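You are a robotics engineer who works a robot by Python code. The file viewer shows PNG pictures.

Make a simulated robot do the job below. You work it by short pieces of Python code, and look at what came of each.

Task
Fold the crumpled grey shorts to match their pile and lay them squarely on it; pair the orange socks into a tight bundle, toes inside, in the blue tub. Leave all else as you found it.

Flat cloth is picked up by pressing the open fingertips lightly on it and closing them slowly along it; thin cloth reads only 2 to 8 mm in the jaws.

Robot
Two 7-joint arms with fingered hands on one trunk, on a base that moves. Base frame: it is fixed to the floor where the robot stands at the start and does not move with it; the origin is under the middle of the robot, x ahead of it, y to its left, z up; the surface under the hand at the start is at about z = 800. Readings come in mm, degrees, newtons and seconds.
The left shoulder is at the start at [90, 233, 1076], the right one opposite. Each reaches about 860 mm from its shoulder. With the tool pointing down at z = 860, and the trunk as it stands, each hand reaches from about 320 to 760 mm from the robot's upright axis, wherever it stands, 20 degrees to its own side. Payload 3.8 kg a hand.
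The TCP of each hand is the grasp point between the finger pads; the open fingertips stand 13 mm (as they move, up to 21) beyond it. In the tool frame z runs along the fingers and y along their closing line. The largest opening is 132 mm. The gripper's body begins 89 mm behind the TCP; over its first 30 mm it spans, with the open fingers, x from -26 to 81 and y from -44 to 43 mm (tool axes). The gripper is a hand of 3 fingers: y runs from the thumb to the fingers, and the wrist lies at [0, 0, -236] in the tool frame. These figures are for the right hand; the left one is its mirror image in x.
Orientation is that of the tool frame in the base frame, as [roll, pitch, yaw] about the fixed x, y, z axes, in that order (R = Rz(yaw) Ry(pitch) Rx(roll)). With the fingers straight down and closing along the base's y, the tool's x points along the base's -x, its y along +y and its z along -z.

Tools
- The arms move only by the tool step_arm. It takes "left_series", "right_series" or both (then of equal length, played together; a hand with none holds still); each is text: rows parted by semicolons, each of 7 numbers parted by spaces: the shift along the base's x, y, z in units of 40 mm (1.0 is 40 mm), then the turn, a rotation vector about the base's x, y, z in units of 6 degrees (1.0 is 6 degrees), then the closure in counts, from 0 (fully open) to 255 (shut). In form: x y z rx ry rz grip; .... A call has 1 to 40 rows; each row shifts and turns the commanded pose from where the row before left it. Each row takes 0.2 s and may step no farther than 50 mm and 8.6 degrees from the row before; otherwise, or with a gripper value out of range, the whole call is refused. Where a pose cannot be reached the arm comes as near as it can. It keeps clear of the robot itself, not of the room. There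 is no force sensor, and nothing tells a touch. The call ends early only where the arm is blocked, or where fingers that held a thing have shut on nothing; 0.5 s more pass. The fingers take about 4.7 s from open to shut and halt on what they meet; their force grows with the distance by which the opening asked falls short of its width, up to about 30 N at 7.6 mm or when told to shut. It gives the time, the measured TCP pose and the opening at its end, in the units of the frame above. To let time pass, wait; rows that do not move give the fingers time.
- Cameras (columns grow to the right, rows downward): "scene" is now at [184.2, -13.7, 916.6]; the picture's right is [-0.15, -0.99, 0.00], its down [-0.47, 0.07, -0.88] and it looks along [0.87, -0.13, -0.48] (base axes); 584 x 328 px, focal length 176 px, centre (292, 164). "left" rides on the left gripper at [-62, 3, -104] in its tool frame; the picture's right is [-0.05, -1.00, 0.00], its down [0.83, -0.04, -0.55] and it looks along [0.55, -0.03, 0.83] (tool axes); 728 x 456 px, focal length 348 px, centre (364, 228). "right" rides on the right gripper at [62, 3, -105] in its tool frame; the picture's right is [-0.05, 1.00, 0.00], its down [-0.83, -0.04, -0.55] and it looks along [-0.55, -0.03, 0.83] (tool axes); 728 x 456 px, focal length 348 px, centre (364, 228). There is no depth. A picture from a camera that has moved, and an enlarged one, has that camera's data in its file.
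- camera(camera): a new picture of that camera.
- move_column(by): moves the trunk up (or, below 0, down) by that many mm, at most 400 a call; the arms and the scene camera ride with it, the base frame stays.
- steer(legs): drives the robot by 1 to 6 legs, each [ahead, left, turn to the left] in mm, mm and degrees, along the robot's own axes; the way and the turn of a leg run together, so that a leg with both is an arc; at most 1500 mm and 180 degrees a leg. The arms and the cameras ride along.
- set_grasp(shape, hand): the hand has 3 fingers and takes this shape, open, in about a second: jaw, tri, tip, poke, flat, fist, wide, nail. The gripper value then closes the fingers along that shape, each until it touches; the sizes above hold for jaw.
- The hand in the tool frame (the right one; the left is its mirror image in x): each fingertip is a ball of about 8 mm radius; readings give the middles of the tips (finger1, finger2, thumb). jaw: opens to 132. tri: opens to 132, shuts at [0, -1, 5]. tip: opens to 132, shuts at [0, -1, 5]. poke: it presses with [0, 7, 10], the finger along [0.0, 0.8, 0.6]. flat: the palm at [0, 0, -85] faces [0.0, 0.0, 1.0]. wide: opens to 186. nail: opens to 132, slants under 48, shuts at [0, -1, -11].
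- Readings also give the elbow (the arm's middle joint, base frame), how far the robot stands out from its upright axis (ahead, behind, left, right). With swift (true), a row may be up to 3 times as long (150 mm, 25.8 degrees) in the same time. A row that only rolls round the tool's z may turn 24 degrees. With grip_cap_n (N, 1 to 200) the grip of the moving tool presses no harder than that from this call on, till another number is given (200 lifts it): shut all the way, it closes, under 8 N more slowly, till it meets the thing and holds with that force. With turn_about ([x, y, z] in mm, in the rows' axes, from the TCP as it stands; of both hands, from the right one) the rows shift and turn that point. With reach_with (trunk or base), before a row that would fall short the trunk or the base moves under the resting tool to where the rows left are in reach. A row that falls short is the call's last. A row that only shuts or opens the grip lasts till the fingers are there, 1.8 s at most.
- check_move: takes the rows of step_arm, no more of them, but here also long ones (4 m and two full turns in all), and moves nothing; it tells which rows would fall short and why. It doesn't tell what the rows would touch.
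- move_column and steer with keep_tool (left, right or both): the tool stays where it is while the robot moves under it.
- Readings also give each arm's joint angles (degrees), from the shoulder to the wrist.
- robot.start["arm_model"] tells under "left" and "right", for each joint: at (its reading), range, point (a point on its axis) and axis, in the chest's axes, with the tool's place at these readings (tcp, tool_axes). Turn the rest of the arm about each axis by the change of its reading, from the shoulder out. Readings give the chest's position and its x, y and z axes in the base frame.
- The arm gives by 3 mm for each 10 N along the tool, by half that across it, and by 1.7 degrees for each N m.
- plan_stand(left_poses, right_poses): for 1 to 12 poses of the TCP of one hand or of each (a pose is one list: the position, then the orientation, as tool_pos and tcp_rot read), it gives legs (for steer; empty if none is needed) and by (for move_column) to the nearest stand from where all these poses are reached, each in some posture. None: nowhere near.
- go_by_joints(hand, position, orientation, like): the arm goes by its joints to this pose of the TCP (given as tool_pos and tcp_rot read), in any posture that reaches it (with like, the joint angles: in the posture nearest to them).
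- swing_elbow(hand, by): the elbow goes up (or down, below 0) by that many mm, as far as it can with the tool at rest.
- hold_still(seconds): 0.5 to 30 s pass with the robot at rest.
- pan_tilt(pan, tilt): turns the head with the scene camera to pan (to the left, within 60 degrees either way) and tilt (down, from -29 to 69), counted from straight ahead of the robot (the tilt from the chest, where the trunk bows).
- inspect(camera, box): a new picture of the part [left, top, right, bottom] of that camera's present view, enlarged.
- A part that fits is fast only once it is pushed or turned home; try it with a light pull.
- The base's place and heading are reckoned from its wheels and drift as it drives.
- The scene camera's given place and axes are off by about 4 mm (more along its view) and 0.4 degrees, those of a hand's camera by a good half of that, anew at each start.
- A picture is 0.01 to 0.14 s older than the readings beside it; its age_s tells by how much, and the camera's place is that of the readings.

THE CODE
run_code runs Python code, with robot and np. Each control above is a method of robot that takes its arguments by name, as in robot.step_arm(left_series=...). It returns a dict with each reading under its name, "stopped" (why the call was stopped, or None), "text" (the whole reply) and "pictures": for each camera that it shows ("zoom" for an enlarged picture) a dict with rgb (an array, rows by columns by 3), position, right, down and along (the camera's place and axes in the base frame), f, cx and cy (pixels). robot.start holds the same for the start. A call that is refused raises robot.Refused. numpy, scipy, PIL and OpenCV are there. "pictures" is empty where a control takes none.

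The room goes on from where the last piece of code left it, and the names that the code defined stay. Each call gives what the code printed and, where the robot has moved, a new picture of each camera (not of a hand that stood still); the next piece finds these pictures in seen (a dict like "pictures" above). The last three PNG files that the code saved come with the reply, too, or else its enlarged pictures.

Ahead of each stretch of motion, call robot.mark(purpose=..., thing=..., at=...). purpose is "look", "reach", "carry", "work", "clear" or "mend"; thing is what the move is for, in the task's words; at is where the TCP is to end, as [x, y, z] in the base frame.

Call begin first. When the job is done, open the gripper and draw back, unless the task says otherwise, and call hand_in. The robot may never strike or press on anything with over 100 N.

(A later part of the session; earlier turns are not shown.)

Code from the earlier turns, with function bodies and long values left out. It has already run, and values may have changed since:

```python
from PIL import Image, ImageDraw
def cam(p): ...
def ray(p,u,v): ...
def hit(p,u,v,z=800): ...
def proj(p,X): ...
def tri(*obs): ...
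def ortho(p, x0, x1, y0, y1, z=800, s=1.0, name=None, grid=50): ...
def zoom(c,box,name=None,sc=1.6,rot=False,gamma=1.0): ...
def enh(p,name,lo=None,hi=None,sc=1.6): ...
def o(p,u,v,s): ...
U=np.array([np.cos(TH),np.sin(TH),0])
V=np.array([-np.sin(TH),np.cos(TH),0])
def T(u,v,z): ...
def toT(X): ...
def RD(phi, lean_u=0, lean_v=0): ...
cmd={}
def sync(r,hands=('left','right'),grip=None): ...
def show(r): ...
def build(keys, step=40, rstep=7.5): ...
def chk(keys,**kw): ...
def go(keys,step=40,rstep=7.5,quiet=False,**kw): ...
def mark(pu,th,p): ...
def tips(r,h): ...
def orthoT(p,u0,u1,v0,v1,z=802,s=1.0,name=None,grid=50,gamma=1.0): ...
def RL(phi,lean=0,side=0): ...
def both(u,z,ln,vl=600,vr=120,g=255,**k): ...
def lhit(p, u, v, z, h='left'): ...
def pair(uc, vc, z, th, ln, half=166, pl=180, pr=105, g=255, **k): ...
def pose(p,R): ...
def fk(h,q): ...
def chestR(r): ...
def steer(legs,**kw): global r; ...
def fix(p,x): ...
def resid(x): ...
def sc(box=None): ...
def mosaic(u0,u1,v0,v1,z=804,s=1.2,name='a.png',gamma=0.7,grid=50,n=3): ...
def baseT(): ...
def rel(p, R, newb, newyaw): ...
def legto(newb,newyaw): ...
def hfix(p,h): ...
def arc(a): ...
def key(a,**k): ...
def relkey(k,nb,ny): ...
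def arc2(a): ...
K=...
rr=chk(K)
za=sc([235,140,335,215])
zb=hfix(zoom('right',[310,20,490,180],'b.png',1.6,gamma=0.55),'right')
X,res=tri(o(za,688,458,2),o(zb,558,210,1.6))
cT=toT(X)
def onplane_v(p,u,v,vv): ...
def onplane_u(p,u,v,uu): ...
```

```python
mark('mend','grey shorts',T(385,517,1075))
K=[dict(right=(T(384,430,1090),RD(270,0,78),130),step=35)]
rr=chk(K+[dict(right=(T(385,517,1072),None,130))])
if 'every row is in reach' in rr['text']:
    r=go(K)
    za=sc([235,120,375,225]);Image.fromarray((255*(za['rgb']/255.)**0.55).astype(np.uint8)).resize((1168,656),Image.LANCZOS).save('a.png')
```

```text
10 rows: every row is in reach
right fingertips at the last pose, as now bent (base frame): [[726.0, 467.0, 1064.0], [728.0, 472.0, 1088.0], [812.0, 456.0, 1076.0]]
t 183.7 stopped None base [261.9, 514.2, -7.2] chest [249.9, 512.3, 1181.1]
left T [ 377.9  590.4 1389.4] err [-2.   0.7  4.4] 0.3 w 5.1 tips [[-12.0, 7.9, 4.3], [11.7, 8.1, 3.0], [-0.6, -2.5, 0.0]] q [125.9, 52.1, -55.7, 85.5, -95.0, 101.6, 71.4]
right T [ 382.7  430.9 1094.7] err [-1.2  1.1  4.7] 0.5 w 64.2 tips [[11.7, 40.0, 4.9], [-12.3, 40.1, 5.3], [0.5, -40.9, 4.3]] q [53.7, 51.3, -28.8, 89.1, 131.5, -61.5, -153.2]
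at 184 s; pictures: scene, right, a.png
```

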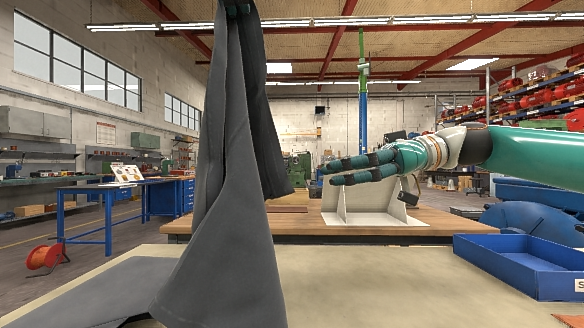

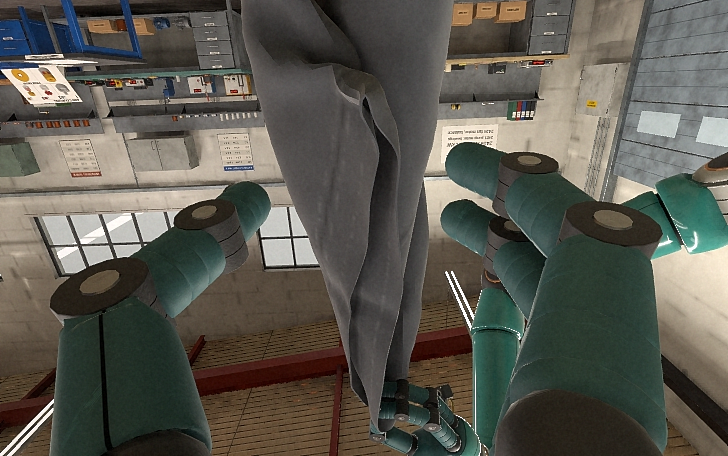

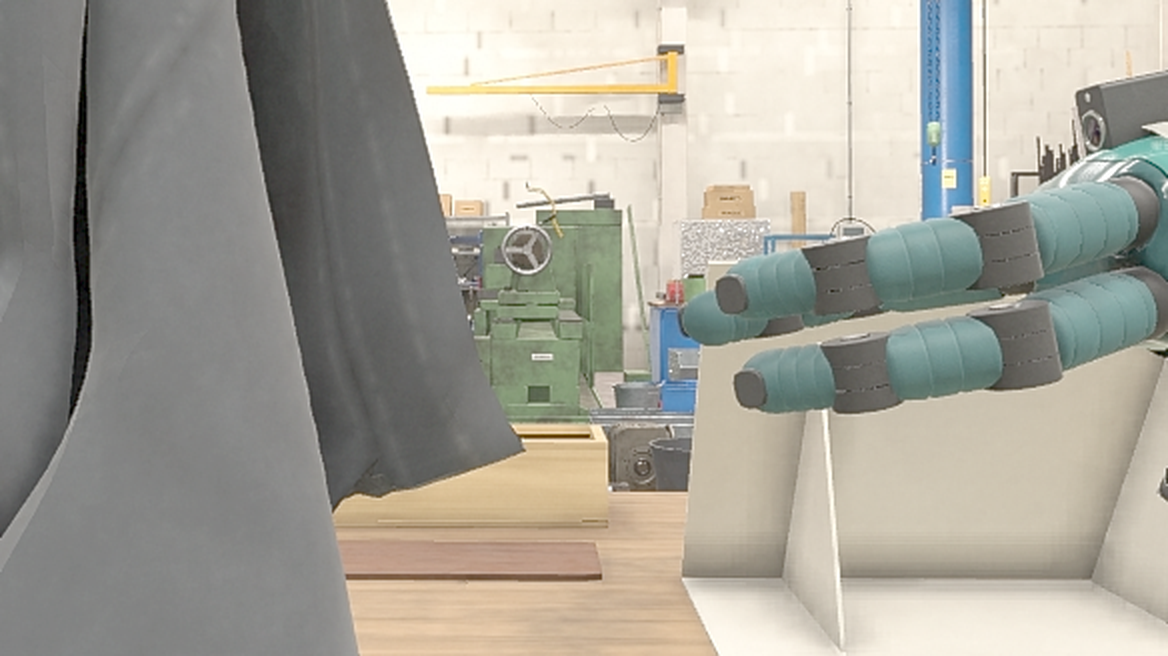

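```python
sync(r)
X,res=tri((hfix(seen['right'],'right'),363,97),o(zb,558,210,1.6));c2=toT(X);print(c2,res)
X,res=tri((hfix(seen['right'],'right'),363,97),o(za,523,448,2));print(toT(X),res)
p=np.array([c2[0]-3,c2[1]+25,c2[2]+15])
if np.linalg.norm(c2-cT)>12: p=np.array([384,514,1078.])
print(p)
r=go([dict(right=(T(*p),None,140),step=22),dict(right=(None,None,255),n=1),dict(right=(None,None,255),n=3)])
za=sc([235,120,375,225]);Image.fromarray((255*(za['rgb']/255.)**0.55).astype(np.uint8)).resize((1168,656),Image.LANCZOS).save('a.png')
```

```text
[ 382.46103271  486.54315169 1060.8       ] [4.6 4.6]
[ 378.56175661  494.06881751 1062.8       ] [2.6 2.6]
[ 379.46103271  511.54315169 1075.8       ]
t 189.7 stopped None base [262.0, 514.2, -7.2] chest [249.6, 512.3, 1181.3]
left T [ 377.8  590.3 1389.7] err [-0.1 -0.1  0.3] 0.0 w 5.1 tips [[-12.0, 7.9, 4.3], [11.7, 8.1, 3.0], [-0.6, -2.5, 0.0]] q [125.8, 52.1, -55.8, 85.5, -95.0, 101.6, 71.4]
right T [ 379.5  511.2 1076.1] err [-0.1 -0.4  0.3] 0.3 w 0.0 tips [[11.9, 6.9, 6.2], [-12.0, 5.5, 5.1], [-0.1, -6.6, 4.7]] q [57.1, 43.8, -35.4, 90.5, 124.5, -52.9, -149.4]
at 190 s; pictures: scene, right, a.png
```

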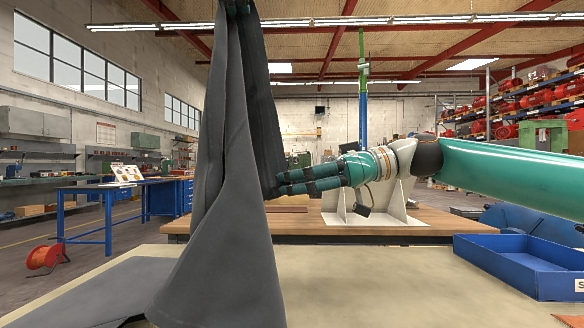

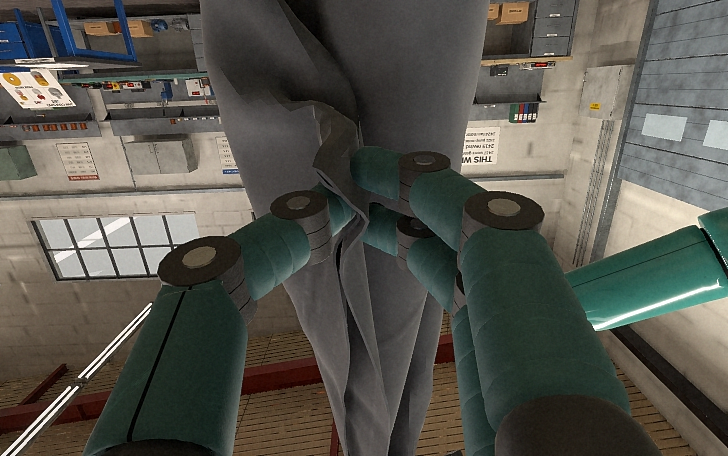

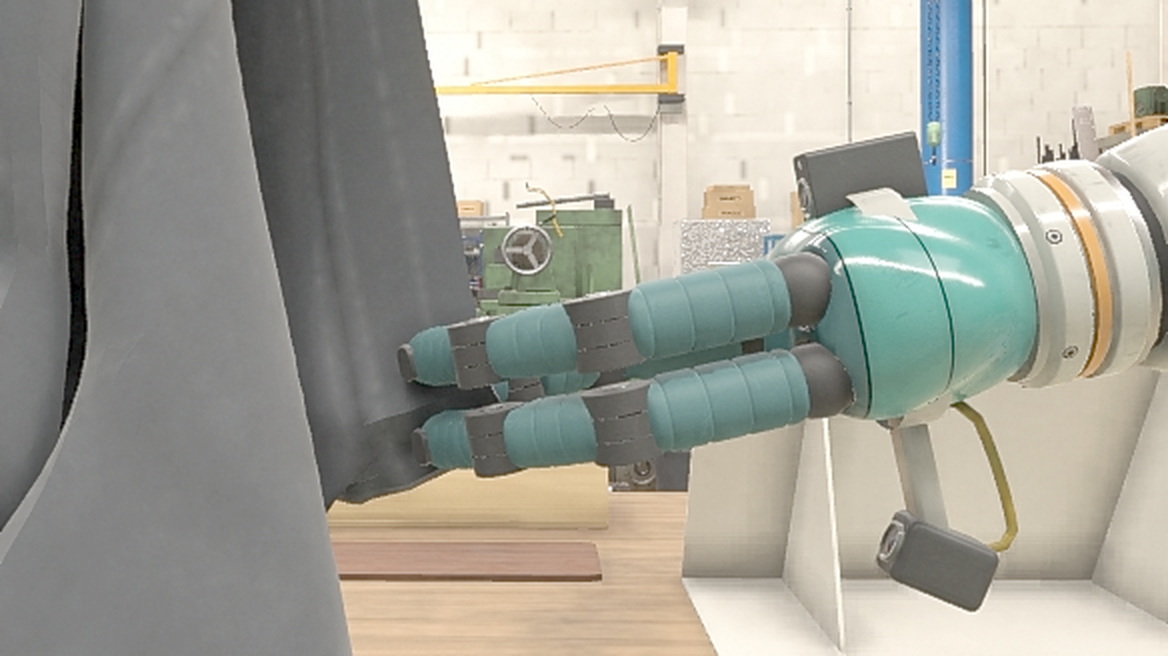

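```python
mark('mend','grey shorts',T(300,275,1350))
K=[dict(left=(T(370,590,1385),RD(278,40,-8),255),right=(T(370,420,1135),RD(268,3,68),255),step=20),
   dict(left=(T(340,590,1375),RD(278,34,-12),255),right=(T(340,315,1245),RD(265,12,45),255),step=26),
   dict(left=(T(300,590,1355),RD(278,26,-15),255),right=(T(300,274,1350),RD(262,22,20),255),step=26)]
rr=chk(K)
if 'every row is in reach' in rr['text']:
    r=go(K)
    r=robot.hold_still(seconds=0.5);show(r)
```

```text
17 rows: every row is in reach
left fingertips at the last pose, as now bent (base frame): [[690.0, 551.0, 1345.0], [690.0, 529.0, 1353.0], [698.0, 542.0, 1356.0]]
right fingertips at the last pose, as now bent (base frame): [[645.0, 222.0, 1339.0], [652.0, 243.0, 1348.0], [659.0, 227.0, 1348.0]]
t 193.5 stopped None base [261.9, 514.2, -7.2] chest [249.9, 512.7, 1180.8]
left T [ 297.8  588.7 1356.1] err [-2.3 -0.9  1.1] 0.4 w 5.1 tips [[-12.0, 7.9, 4.3], [11.7, 8.1, 3.0], [-0.6, -2.5, 0.0]] q [123.9, 58.7, -52.5, 93.1, -74.2, 101.9, 81.6]
right T [ 298.5  275.  1350.8] err [-1.3  1.2  0.8] 0.4 w 0.0 tips [[11.9, 6.9, 6.2], [-12.0, 5.5, 5.1], [-0.1, -6.6, 4.7]] q [110.8, 76.8, -41.7, 92.8, 112.2, -106.6, -112.0]
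t 194.1 stopped None base [261.9, 514.2, -7.2] chest [250.2, 512.2, 1180.8]
left T [ 298.4  587.9 1356.1] err [-1.8 -1.8  1.1] 0.4 w 5.1 tips [[-12.0, 7.9, 4.3], [11.7, 8.1, 3.0], [-0.6, -2.5, 0.0]] q [123.9, 58.7, -52.5, 93.0, -74.2, 101.9, 81.5]
right T [ 299.   274.4 1350.5] err [-0.9  0.5  0.5] 0.4 w 0.0 tips [[11.9, 6.9, 6.2], [-12.0, 5.5, 5.1], [-0.1, -6.6, 4.7]] q [110.8, 76.8, -41.7, 92.8, 112.2, -106.7, -112.0]
at 194 s; pictures: scene, right, left
```

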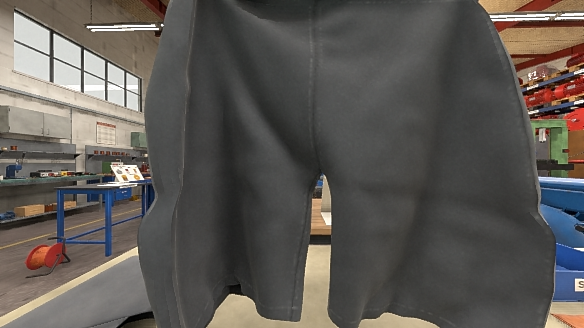

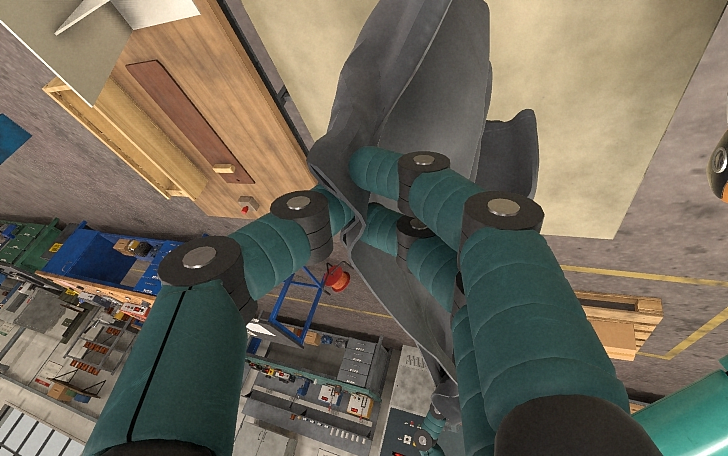

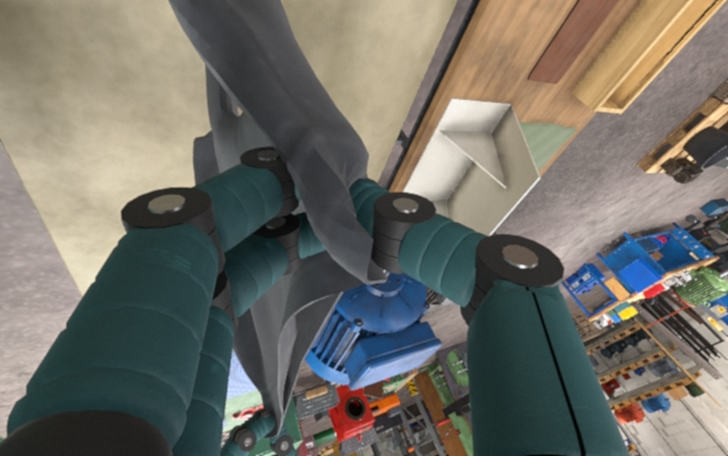

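```python
def pair2(uc,vc,z,ln,half=156,pl=245,pr=290,sl=12,g=255,**k):
    return dict(left=(T(uc,vc+half,z+3),RD(pl,ln,-sl),g),right=(T(uc,vc-half,z-3),RD(pr,ln,sl),g),**k)
K=[pair2(240,470,1345,16,step=12)]
rr=chk(K)
if 'every row is in reach' in rr['text']:
    mark('mend','grey shorts',T(-25,430+156,1193))
    r=go(K)
    r=robot.pan_tilt(pan=0,tilt=20)
```

```text
7 rows: every row is in reach
left fingertips at the last pose, as now bent (base frame): [[642.0, 599.0, 1341.0], [629.0, 579.0, 1344.0], [643.0, 585.0, 1349.0]]
right fingertips at the last pose, as now bent (base frame): [[596.0, 265.0, 1334.0], [592.0, 289.0, 1337.0], [605.0, 279.0, 1340.0]]
t 199.4 stopped None base [261.9, 514.2, -7.2] chest [249.0, 512.6, 1181.4]
left T [ 238.9  625.4 1348.6] err [-1.2 -0.4  0.6] 0.3 w 5.0 tips [[-12.0, 7.9, 4.3], [11.7, 8.1, 3.0], [-0.6, -2.5, 0.0]] q [128.8, 66.2, -58.9, 96.0, -58.9, 105.1, 47.7]
right T [ 239.4  313.8 1341.7] err [-0.6 -0.2 -0.3] 0.4 w 0.0 tips [[11.9, 6.9, 6.2], [-12.0, 5.5, 5.1], [-0.1, -6.6, 4.7]] q [124.7, 75.7, -56.3, 99.3, 121.7, -108.0, -132.4]
at 201 s; pictures: scene, right, left
```

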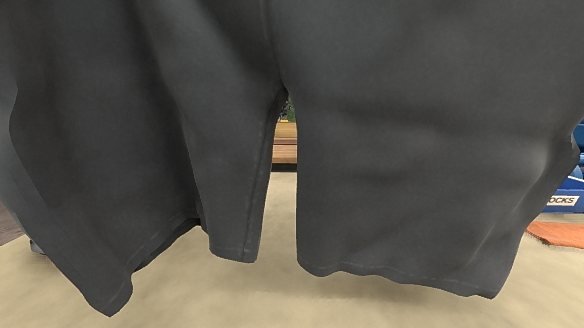

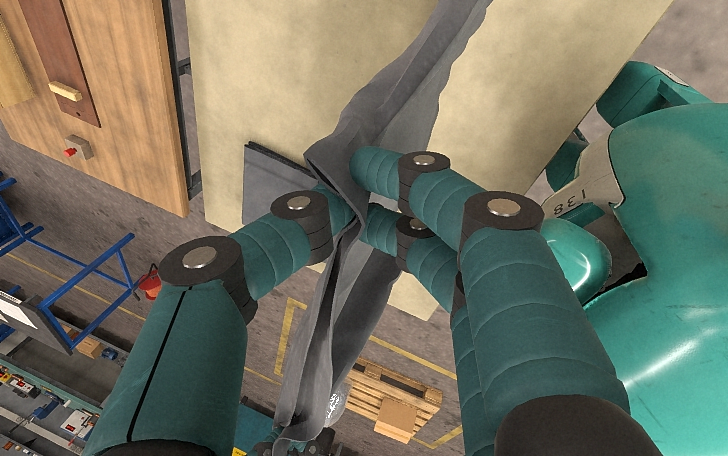

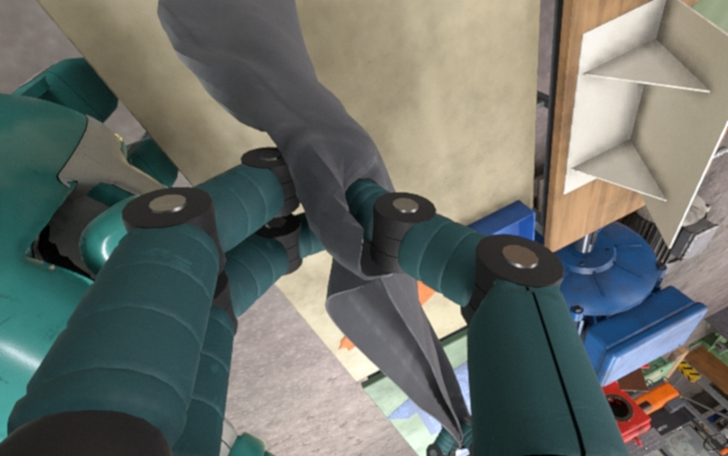

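```python
b,y=baseT()
mark('mend','grey shorts',T(250,586,890))
r=steer([legto((-425,465),0)])
cl=toT(cmd['left'][0]);cr=toT(cmd['right'][0]);uc=(cl[0]+cr[0])/2;print(cl,cr)
C=432
K=[pair2(uc,C,1150,5,pl=255,pr=285,step=28),pair2(70,C,1060,8,pl=260,pr=280,step=24),pair2(170,C,950,10,pl=262,pr=278,step=22),pair2(235,C,875,14,pl=262,pr=278,step=20)]
rr=chk(K)
if 'every row is in reach' in rr['text']:
    r=go(K)
```

```text
t 203.6 stopped None base [-34.8, 515.4, -8.1] chest [-51.2, 518.9, 1181.4]
left T [ -57.2  583.7 1348.2] err [0. 0. 0.] 0.0 w 5.0 tips [[-12.0, 7.9, 4.3], [11.7, 8.1, 3.0], [-0.6, -2.5, 0.0]] q [128.7, 66.3, -58.7, 96.0, -58.8, 105.0, 47.3]
right T [ -61.4  271.9 1341.8] err [0. 0. 0.] 0.0 w 0.0 tips [[11.9, 6.9, 6.2], [-12.0, 5.5, 5.1], [-0.1, -6.6, 4.7]] q [124.7, 75.7, -56.2, 99.3, 121.7, -108.0, -132.3]
base T [-420.  461.    0.] 0.0
[ -57.20942615  583.66193259 1348.2       ] [ -61.41789453  271.8582944  1341.8       ]
26 rows: every row is in reach
left fingertips at the last pose, as now bent (base frame): [[628.0, 562.0, 870.0], [621.0, 540.0, 875.0], [633.0, 549.0, 878.0]]
right fingertips at the last pose, as now bent (base frame): [[583.0, 230.0, 863.0], [584.0, 253.0, 867.0], [595.0, 241.0, 869.0]]
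t 209.4 stopped None base [-34.9, 515.4, -8.1] chest [-52.0, 518.9, 1181.2]
left T [233.8 588.6 879. ] err [-1.1  0.8  1. ] 0.4 w 5.0 tips [[-12.0, 7.9, 4.3], [11.7, 8.1, 3.0], [-0.6, -2.5, 0.0]] q [85.8, 35.7, -78.4, 52.1, -86.7, 61.6, 26.1]
right T [234.  276.3 872.1] err [-0.9  0.5  0.1] 0.1 w 0.0 tips [[11.9, 6.9, 6.2], [-12.0, 5.5, 5.1], [-0.1, -6.6, 4.7]] q [82.6, 41.1, -76.0, 53.4, 93.3, -61.7, -159.3]
at 210 s; pictures: scene, right, left
```

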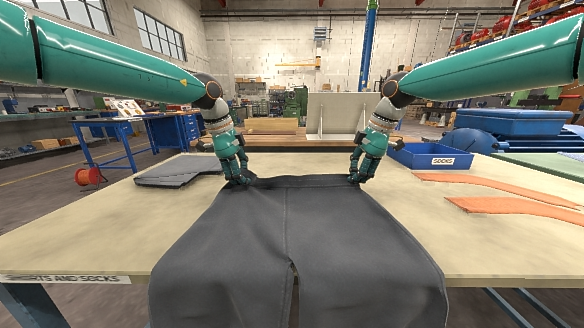

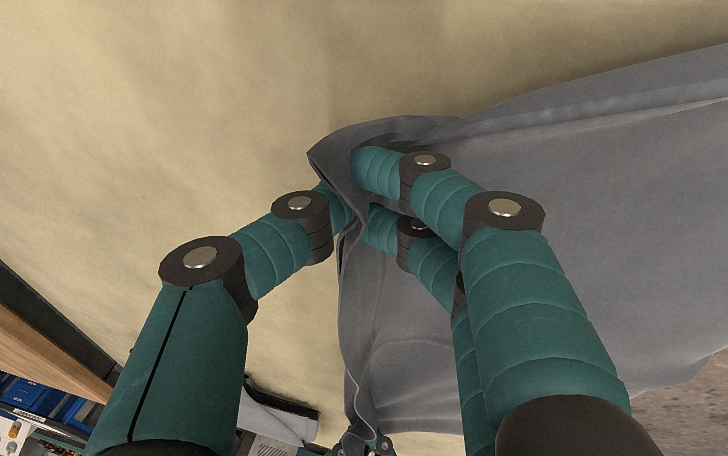

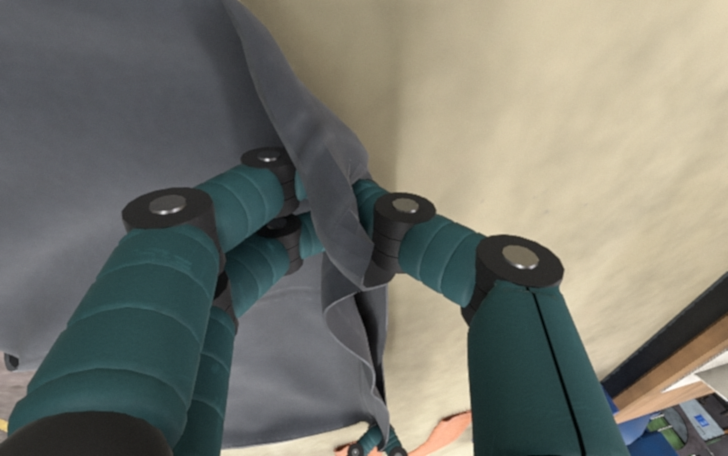

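```python
mark('mend','grey shorts',T(530,588,832))
r=steer([[288,0,0]])
r=robot.move_column(by=-42);sync(r);show(r)
r=robot.pan_tilt(pan=2,tilt=45)
mosaic(-40,660,0,900,s=1.2)
```

```text
t 212.0 stopped None base [246.0, 476.8, -8.0] chest [231.0, 479.1, 1181.3]
left T [518.3 591.  877.6] err [0. 0. 0.] 0.0 w 5.0 tips [[-12.0, 7.9, 4.3], [11.7, 8.1, 3.0], [-0.6, -2.5, 0.0]] q [85.8, 35.7, -78.5, 52.3, -86.8, 61.5, 26.3]
right T [519.4 278.3 870.9] err [0. 0. 0.] 0.0 w 0.0 tips [[11.9, 6.9, 6.2], [-12.0, 5.5, 5.1], [-0.1, -6.6, 4.7]] q [82.5, 41.2, -76.0, 53.6, 93.2, -61.6, -159.1]
base T [-136.  462.    0.] 0.1
t 213.2 stopped None base [246.4, 476.8, -8.0] chest [262.2, 474.8, 1140.5]
left T [518.5 590.4 838.3] err [0. 0. 0.] 0.0 w 5.0 tips [[-12.0, 7.9, 4.3], [11.7, 8.1, 3.0], [-0.6, -2.5, 0.0]] q [90.5, 44.5, -70.9, 67.4, -96.2, 65.3, 35.4]
right T [519.3 278.2 829.8] err [0. 0. 0.] 0.0 w 0.0 tips [[11.9, 6.9, 6.2], [-12.0, 5.5, 5.1], [-0.1, -6.6, 4.7]] q [76.7, 44.2, -46.5, 68.2, 69.3, -76.1, -153.2]
at 215 s; pictures: scene, right, left, a.png
```

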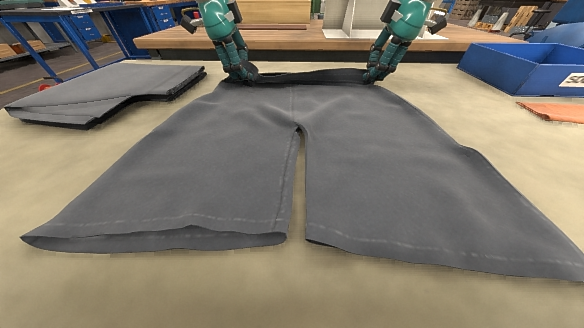

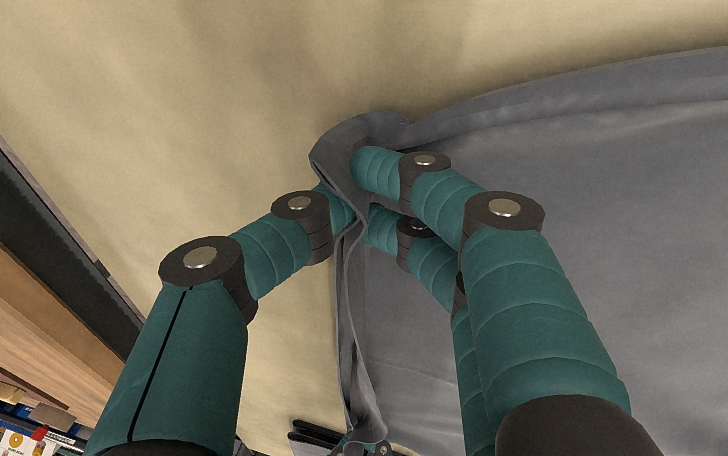

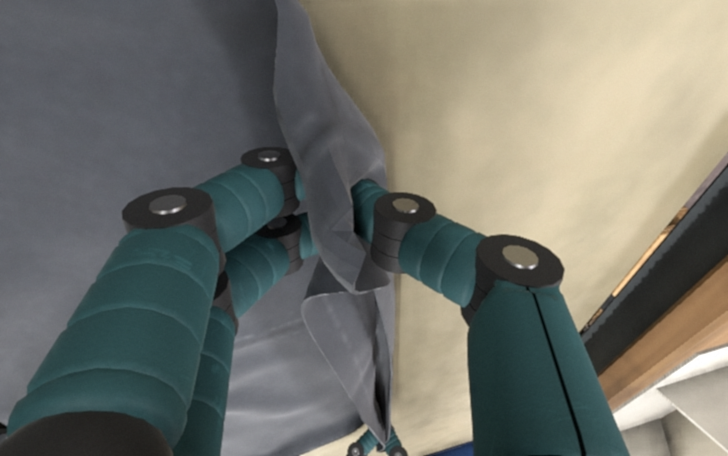

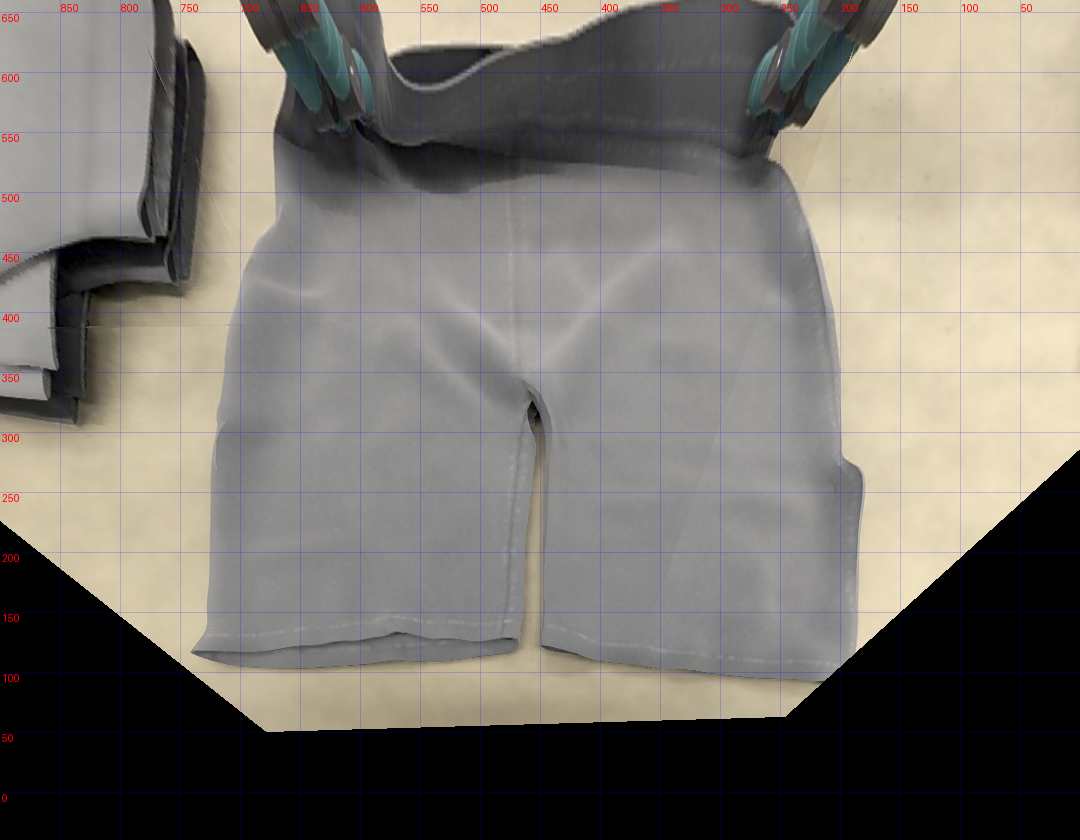

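```python
r=robot.move_column(by=-55,keep_tool='both');sync(r);show(r)
K=[dict(left=(T(535,591,826),RD(262,4,-14),255),right=(T(546,279,821),RD(278,4,14),255),n=4),
   dict(left=(T(541,593,824),None,212),right=(T(552,278,819),None,212),n=4,ramp=True),dict(left=(None,None,208),right=(None,None,208),n=2),
   dict(left=(T(572,612,832),RD(262,12,-14),208),right=(T(580,266,828),RD(278,13,14),208),n=4),
   dict(left=(T(560,615,905),RD(265,12,-10),190),right=(T(560,265,905),RD(270,12,10),190),step=30)]
rr=chk(K)
if 'every row is in reach' in rr['text']:
    mark('clear','grey shorts',T(560,615,905))
    r=go(K)
    r=robot.pan_tilt(pan=2,tilt=32)
    z=zoom('scene',[180,70,420,180],'c.png',2,gamma=0.6)
```

```text
t 216.2 stopped None base [246.4, 476.8, -8.0] chest [284.1, 471.5, 1082.0]
left T [518.5 590.5 837.7] err [0. 0. 0.] 0.0 w 5.0 tips [[-12.0, 7.9, 4.3], [11.7, 8.1, 3.0], [-0.6, -2.5, 0.0]] q [100.9, 52.8, -67.5, 78.2, -95.7, 71.6, 41.1]
right T [519.  278.8 830.6] err [0. 0. 0.] 0.0 w 0.0 tips [[11.9, 6.9, 6.2], [-12.0, 5.5, 5.1], [-0.1, -6.6, 4.7]] q [85.1, 51.3, -41.9, 79.0, 71.0, -84.2, -147.5]
17 rows: every row is in reach
left fingertips at the last pose, as now bent (base frame): [[953.0, 543.0, 896.0], [947.0, 520.0, 900.0], [959.0, 530.0, 903.0]]
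right fingertips at the last pose, as now bent (base frame): [[901.0, 173.0, 895.0], [906.0, 196.0, 899.0], [915.0, 182.0, 901.0]]
t 220.5 stopped None base [246.4, 476.8, -8.0] chest [284.3, 471.5, 1082.0]
left T [559.7 615.7 903.5] err [-0.2  0.7 -1.5] 0.4 w 32.3 tips [[-11.9, 24.6, 4.1], [12.1, 24.9, 5.2], [-0.3, -25.4, 5.0]] q [109.3, 48.5, -66.5, 60.1, -90.6, 80.9, 31.6]
right T [559.9 264.1 903.6] err [-0.3 -0.9 -1.4] 0.2 w 33.0 tips [[11.8, 24.7, 5.8], [-12.0, 25.3, 5.9], [0.4, -25.4, 4.7]] q [97.8, 47.4, -41.5, 61.1, 72.5, -92.1, -149.0]
at 222 s; pictures: scene, right, left, c.png
```

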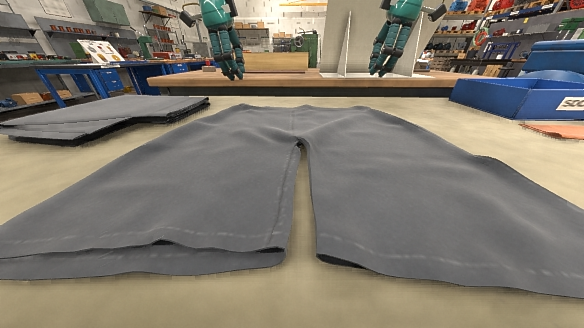

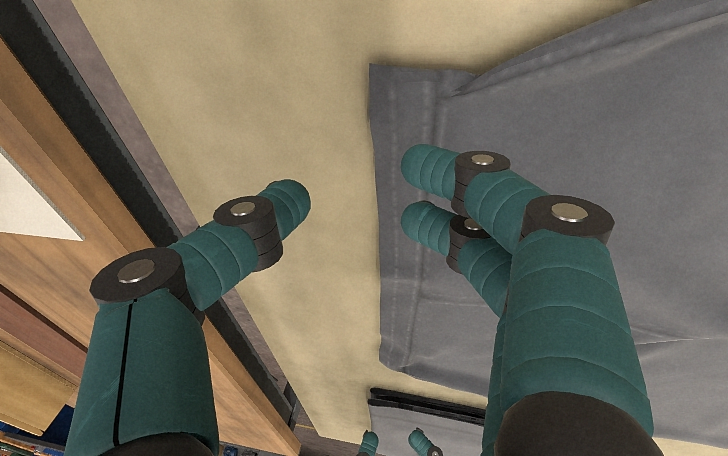

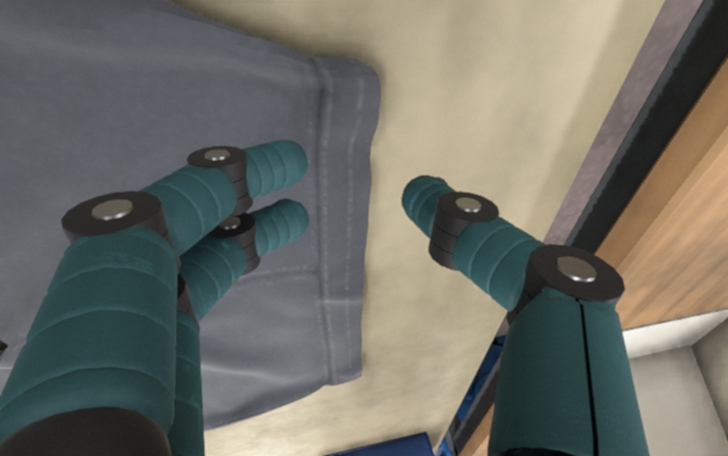

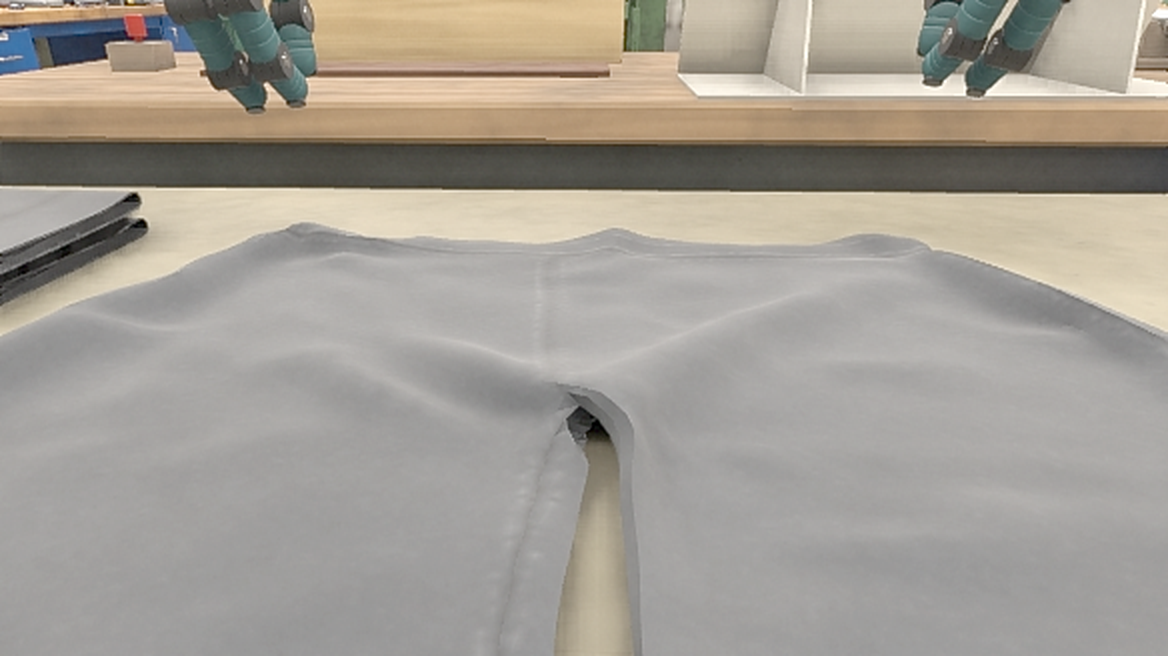

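```python
V10=dict(seen)
orthoT(hfix(V10['left'],'left'),300,650,180,780,z=806,s=1.8,name='a.png',gamma=0.7,grid=50)
orthoT(hfix(V10['right'],'right'),300,650,150,750,z=802,s=1.8,name='b.png',gamma=0.7,grid=50)
mosaic(60,400,150,800,s=1.6,name='c.png',n=2)
```

```text
at 222 s; pictures: a.png, b.png, c.png
```

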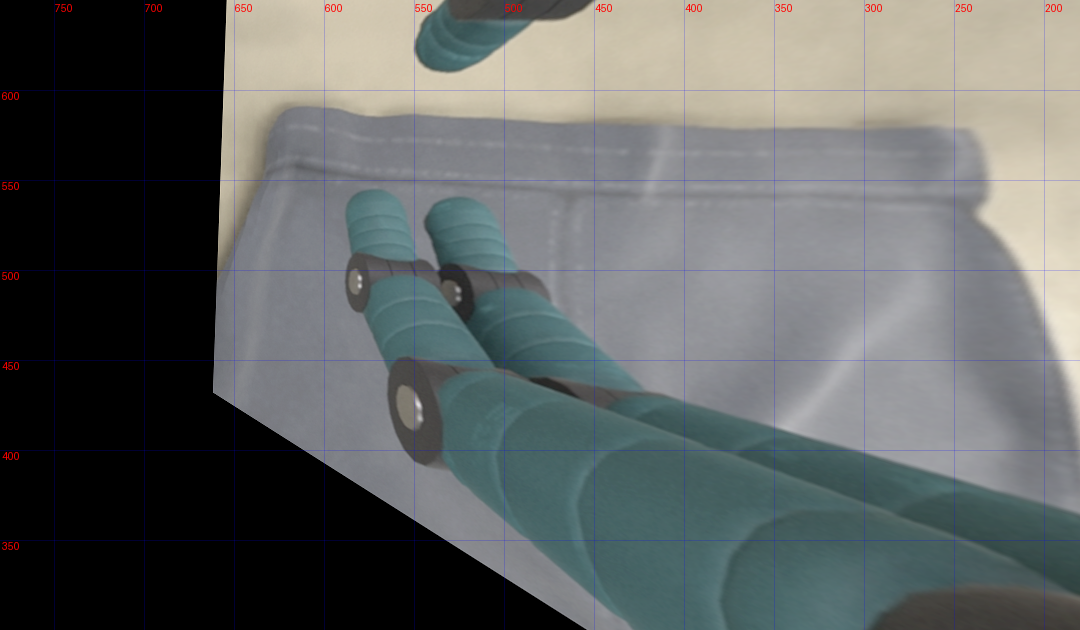

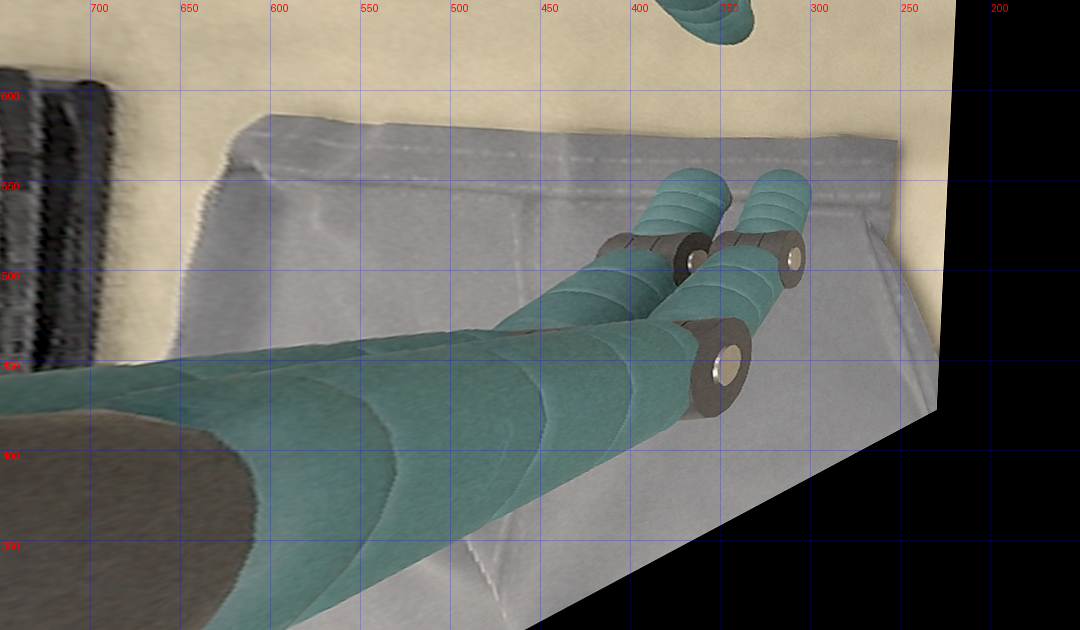

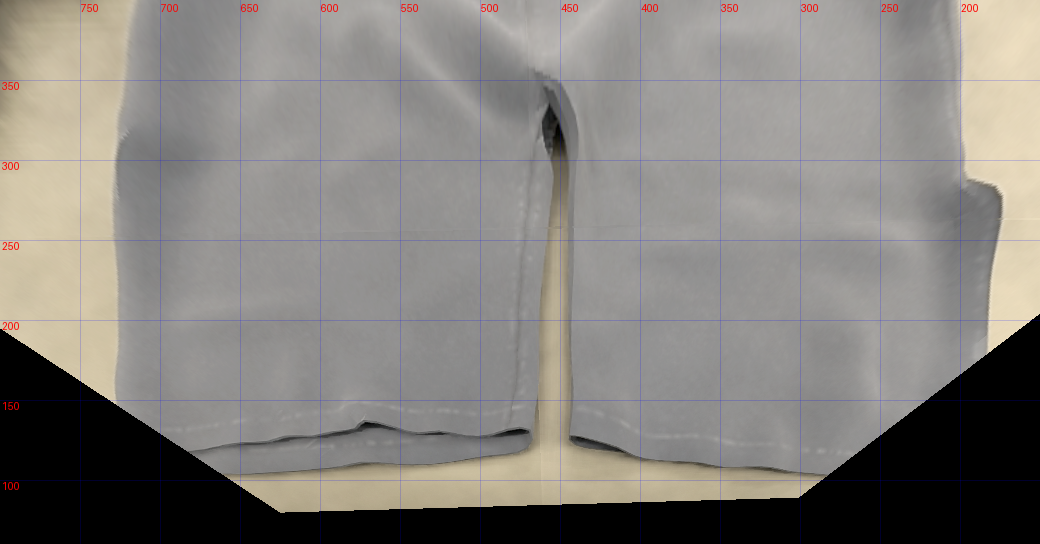

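```python
NB,NY=(-138,445),-31
pl,Rl=rel(T(545,255,895),RD(180,6,4),NB,NY);pr,Rr=rel(T(124,190,900),RD(180,0,4),NB,NY)
K=[dict(left=(pl+[0,0,15],Rl,150),right=(pr+[0,0,25],Rr,150),n=1),dict(left=(pl,None,None),right=(pr,None,None))]
rr=chk(K+[dict(left=(pl-[0,0,80],None,None),right=(pr-[0,0,90],None,None))]);print(legto(NB,NY),toT(pl),toT(pr))
if 'every row is in reach' in rr['text']:
    mark('reach','grey shorts',T(124,190,900))
    r=go(K)
    r=steer([legto(NB,NY)])
```

```text
13 rows: every row is in reach
left fingertips at the last pose, as now bent (base frame): [[951.0, 597.0, 811.0], [929.0, 588.0, 809.0], [959.0, 547.0, 807.0]]
right fingertips at the last pose, as now bent (base frame): [[566.0, 362.0, 805.0], [588.0, 372.0, 806.0], [597.0, 320.0, 803.0]]
[2.7822732322979435, -17.335234403629855, -31.1] [546.8843973 652.3380718 895.       ] [219.97062106 379.22017985 900.        ]
t 224.1 stopped None base [246.4, 476.8, -8.0] chest [284.3, 471.4, 1081.9]
left T [546.1 652.  893.4] err [-0.8 -0.2 -1.6] 0.0 w 53.4 tips [[-12.2, 34.3, 5.1], [11.6, 35.5, 5.1], [0.3, -35.9, 4.0]] q [114.6, 41.1, -74.8, 48.1, -94.3, 93.6, -27.4]
right T [219.7 379.1 898.6] err [-0.3 -0.  -1.4] 0.3 w 54.1 tips [[11.5, 34.9, 5.9], [-11.5, 34.6, 4.7], [0.5, -36.2, 3.7]] q [99.7, 55.4, -54.8, 130.2, 96.9, -98.3, -23.7]
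t 226.3 stopped None base [238.2, 462.0, -39.7] chest [271.0, 434.9, 1081.5]
left T [541.9 247.6 893.6] err [0. 0. 0.] 0.0 w 53.4 tips [[-12.2, 34.3, 5.1], [11.6, 35.5, 5.1], [0.3, -35.9, 4.0]] q [114.6, 41.2, -74.8, 48.2, -94.3, 93.6, -27.3]
right T [120.8 185.9 898.7] err [0. 0. 0.] 0.0 w 54.1 tips [[11.5, 34.9, 5.9], [-11.5, 34.6, 4.7], [0.5, -36.2, 3.7]] q [99.7, 55.5, -54.7, 130.1, 96.9, -98.3, -23.9]
base T [-142.  446.    0.] -31.6
at 226 s; pictures: scene, right, left
```

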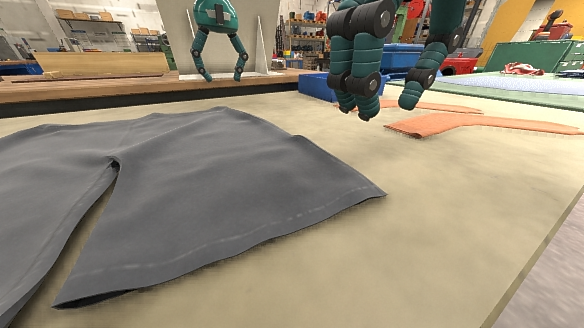

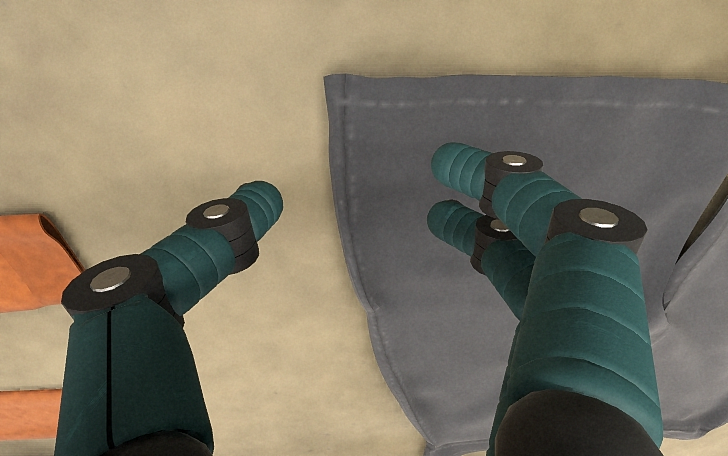

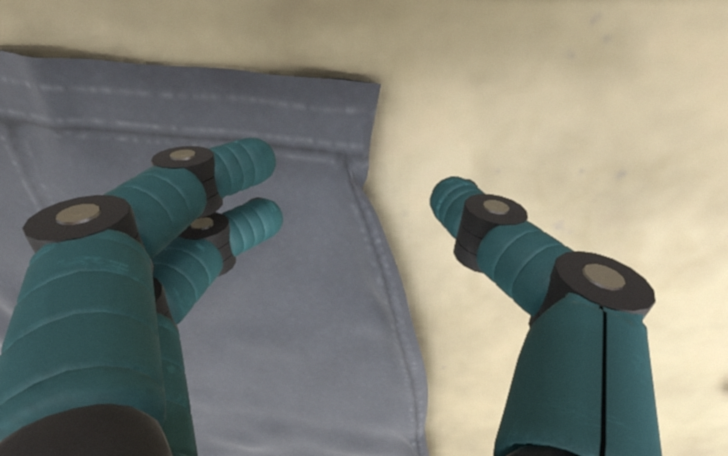

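```python
V11=dict(seen)
A=lhit(V11['left'],381,85,808);A2=lhit(V11['left'],367,180,808);Bc=lhit(V11['right'],324,76,804,'right');B2_=lhit(V11['right'],331,170,804,'right')
print(A,A2,Bc,B2_,lhit(V11['right'],673,265,803,'right'))
lu,lv=A[0]-25,(A[1]+A2[1])/2;ru,rv=Bc[0]+26,(Bc[1]+B2_[1])/2
mark('reach','grey shorts',T(ru,rv+1,811))
r=go([dict(left=(T(lu,lv+1,845),RD(178,3,5),150),right=(T(ru,rv+1,840),RD(178,0,5),150),step=25),dict(left=(T(lu,lv+1,818),None,150),right=(T(ru,rv+1,812),None,150),n=3)])
```

```text
[571.93069167 242.42811458 808.        ] [518.69948352 247.18915304 808.        ] [ 93.14605164 176.78634566 804.        ] [147.08943988 174.21428197 804.        ] [255.348248   438.05162455 803.        ]
t 227.9 stopped None base [238.2, 462.0, -39.8] chest [270.5, 435.5, 1081.9]
left T [546.9 246.1 820.3] err [-0.   0.3  2.3] 0.3 w 53.4 tips [[-12.2, 34.3, 5.1], [11.6, 35.5, 5.1], [0.5, -34.9, 3.9]] q [109.5, 34.5, -75.9, 36.5, -94.5, 88.8, -34.7]
right T [118.7 176.6 812.8] err [-0.4  0.1  0.8] 0.4 w 54.1 tips [[11.5, 34.9, 5.9], [-11.5, 34.6, 4.7], [0.5, -36.2, 3.7]] q [89.0, 55.7, -61.0, 130.1, 83.4, -92.4, -27.4]
at 228 s; pictures: scene, right, left
```

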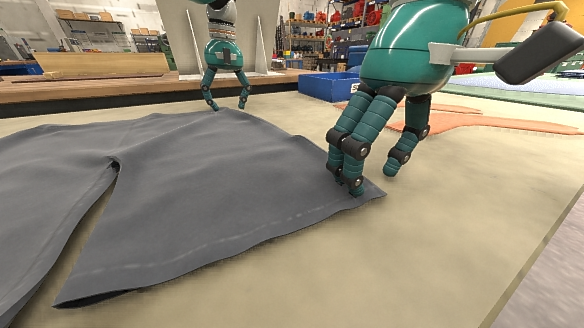

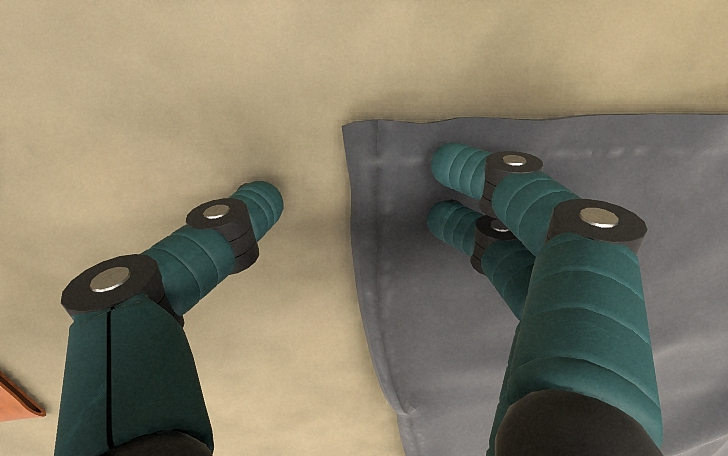

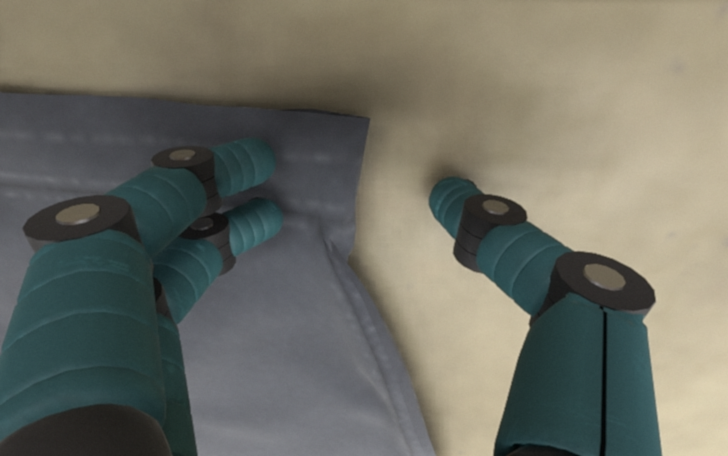

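```python
r=go([dict(left=(T(lu,lv+3,817),None,150),right=(T(ru,rv+3,810),None,150),n=1),
      dict(left=(T(lu+1,lv+21,812.5),RD(178,3,8),255),right=(T(ru+1,rv+21,806),RD(178,0,8),255),n=11,ramp=True),dict(left=(None,None,255),right=(None,None,255),n=1)])
```

```text
t 231.0 stopped None base [238.3, 462.0, -39.8] chest [270.4, 435.3, 1081.8]
left T [547.  265.5 816. ] err [-0.9 -0.2  3.5] 0.2 w 9.4 tips [[-11.0, 7.7, 2.3], [12.6, 8.8, 3.3], [-0.2, -3.9, -1.2]] q [109.0, 36.1, -77.1, 38.9, -95.1, 90.7, -34.0]
right T [119.7 196.  808. ] err [-0.5 -0.4  2. ] 0.3 w 8.0 tips [[12.1, 4.3, 1.8], [-12.0, 5.7, 2.6], [-0.3, -3.1, -1.3]] q [87.8, 54.0, -60.6, 130.1, 83.2, -90.3, -26.3]
at 231 s; pictures: scene, right, left
```

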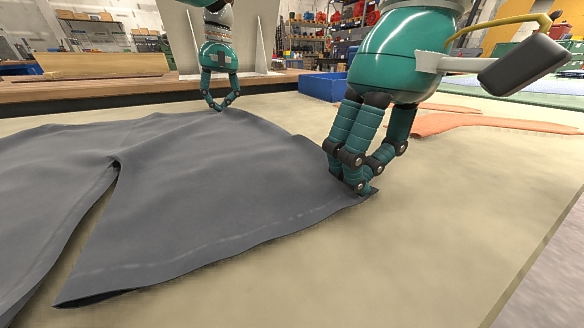

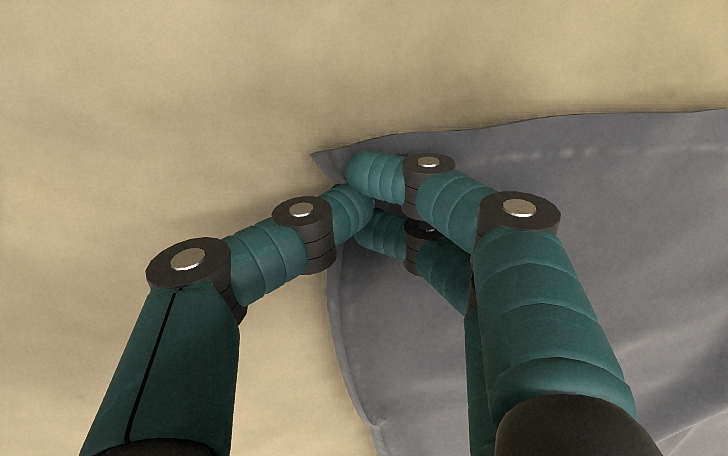

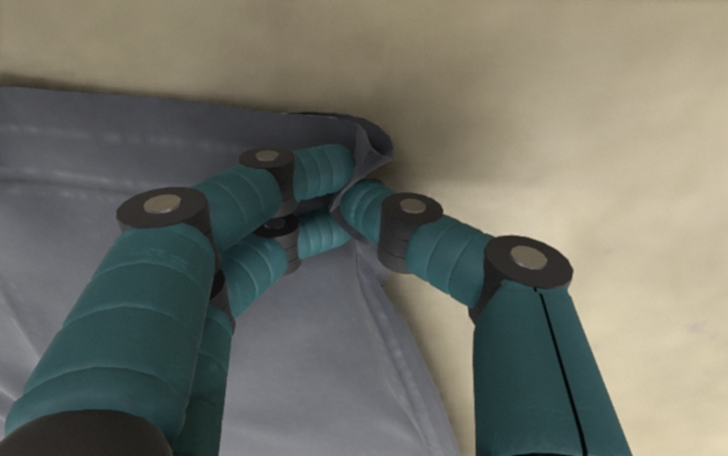

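```python
def arc3(a):
    s,c=np.sin(np.radians(a)),np.cos(np.radians(a));f=min(1,a/70)
    L=T(548+6*a/180,432-166*c,815+160*s);Rr=T(120+10*a/180,447-251*c,808+256*s)
    return dict(left=(L,RD(178,3+22*f,8-18*f),255),right=(Rr,RD(179,0,8),255))
KA=[arc3(a) for a in (8,20,32,44,56,68,77)]
b0,y0=baseT();B2=(-160,800)
top=dict(left=(KA[-1]['left'][0]+V*108,KA[-1]['left'][1],255),right=(KA[-1]['right'][0]+V*108,KA[-1]['right'][1],255))
end=dict(left=(T(558,612,833),RD(180,12,-36),255),right=(T(135,718,828),RD(180,0,-32),255))
rr=chk(KA+[relkey(top,B2,y0),relkey(end,B2,y0)],step=49,rstep=8.5)
if 'every row is in reach' in rr['text']:
    mark('work','grey shorts',top['right'][0])
    r=go(KA,step=28)
    b,y=baseT()
    r=steer([legto((b[0],b[1]+108),y)])
```

```text
25 rows: every row is in reach
left fingertips at the last pose, as now bent (base frame): [[937.0, 179.0, 828.0], [913.0, 179.0, 824.0], [923.0, 172.0, 836.0]]
right fingertips at the last pose, as now bent (base frame): [[507.0, 344.0, 823.0], [531.0, 342.0, 823.0], [518.0, 337.0, 830.0]]
t 234.9 stopped None base [238.2, 462.0, -39.8] chest [271.1, 434.7, 1081.7]
left T [551.6 394.9 971.1] err [1.  0.1 0.2] 0.2 w 8.6 tips [[-11.0, 7.7, 2.3], [12.6, 8.8, 3.3], [0.8, -4.2, 0.0]] q [107.7, 82.8, -67.6, 101.4, -100.7, 80.1, -12.6]
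right T [ 124.1  390.6 1056.5] err [-0.2  0.1 -0.9] 0.3 w 0.0 tips [[11.4, 0.6, 2.1], [-12.1, 1.0, 3.4], [0.5, 3.0, 0.5]] q [130.3, 25.8, -50.7, 111.1, 114.3, -99.0, 0.3]
t 236.8 stopped None base [256.6, 565.8, -39.5] chest [287.0, 542.3, 1081.7]
left T [552.  503.6 971. ] err [0. 0. 0.] 0.0 w 8.6 tips [[-11.0, 7.7, 2.3], [12.6, 8.8, 3.3], [0.8, -4.2, 0.0]] q [107.7, 82.7, -67.6, 101.4, -100.7, 80.1, -12.6]
right T [ 124.6  499.  1057.3] err [0. 0. 0.] 0.0 w 0.0 tips [[11.4, 0.6, 2.1], [-12.1, 1.0, 3.4], [0.5, 3.0, 0.5]] q [130.4, 25.8, -50.7, 110.9, 114.4, -99.2, 0.2]
base T [-139.  552.    0.] -31.4
at 237 s; pictures: scene, right, left
```

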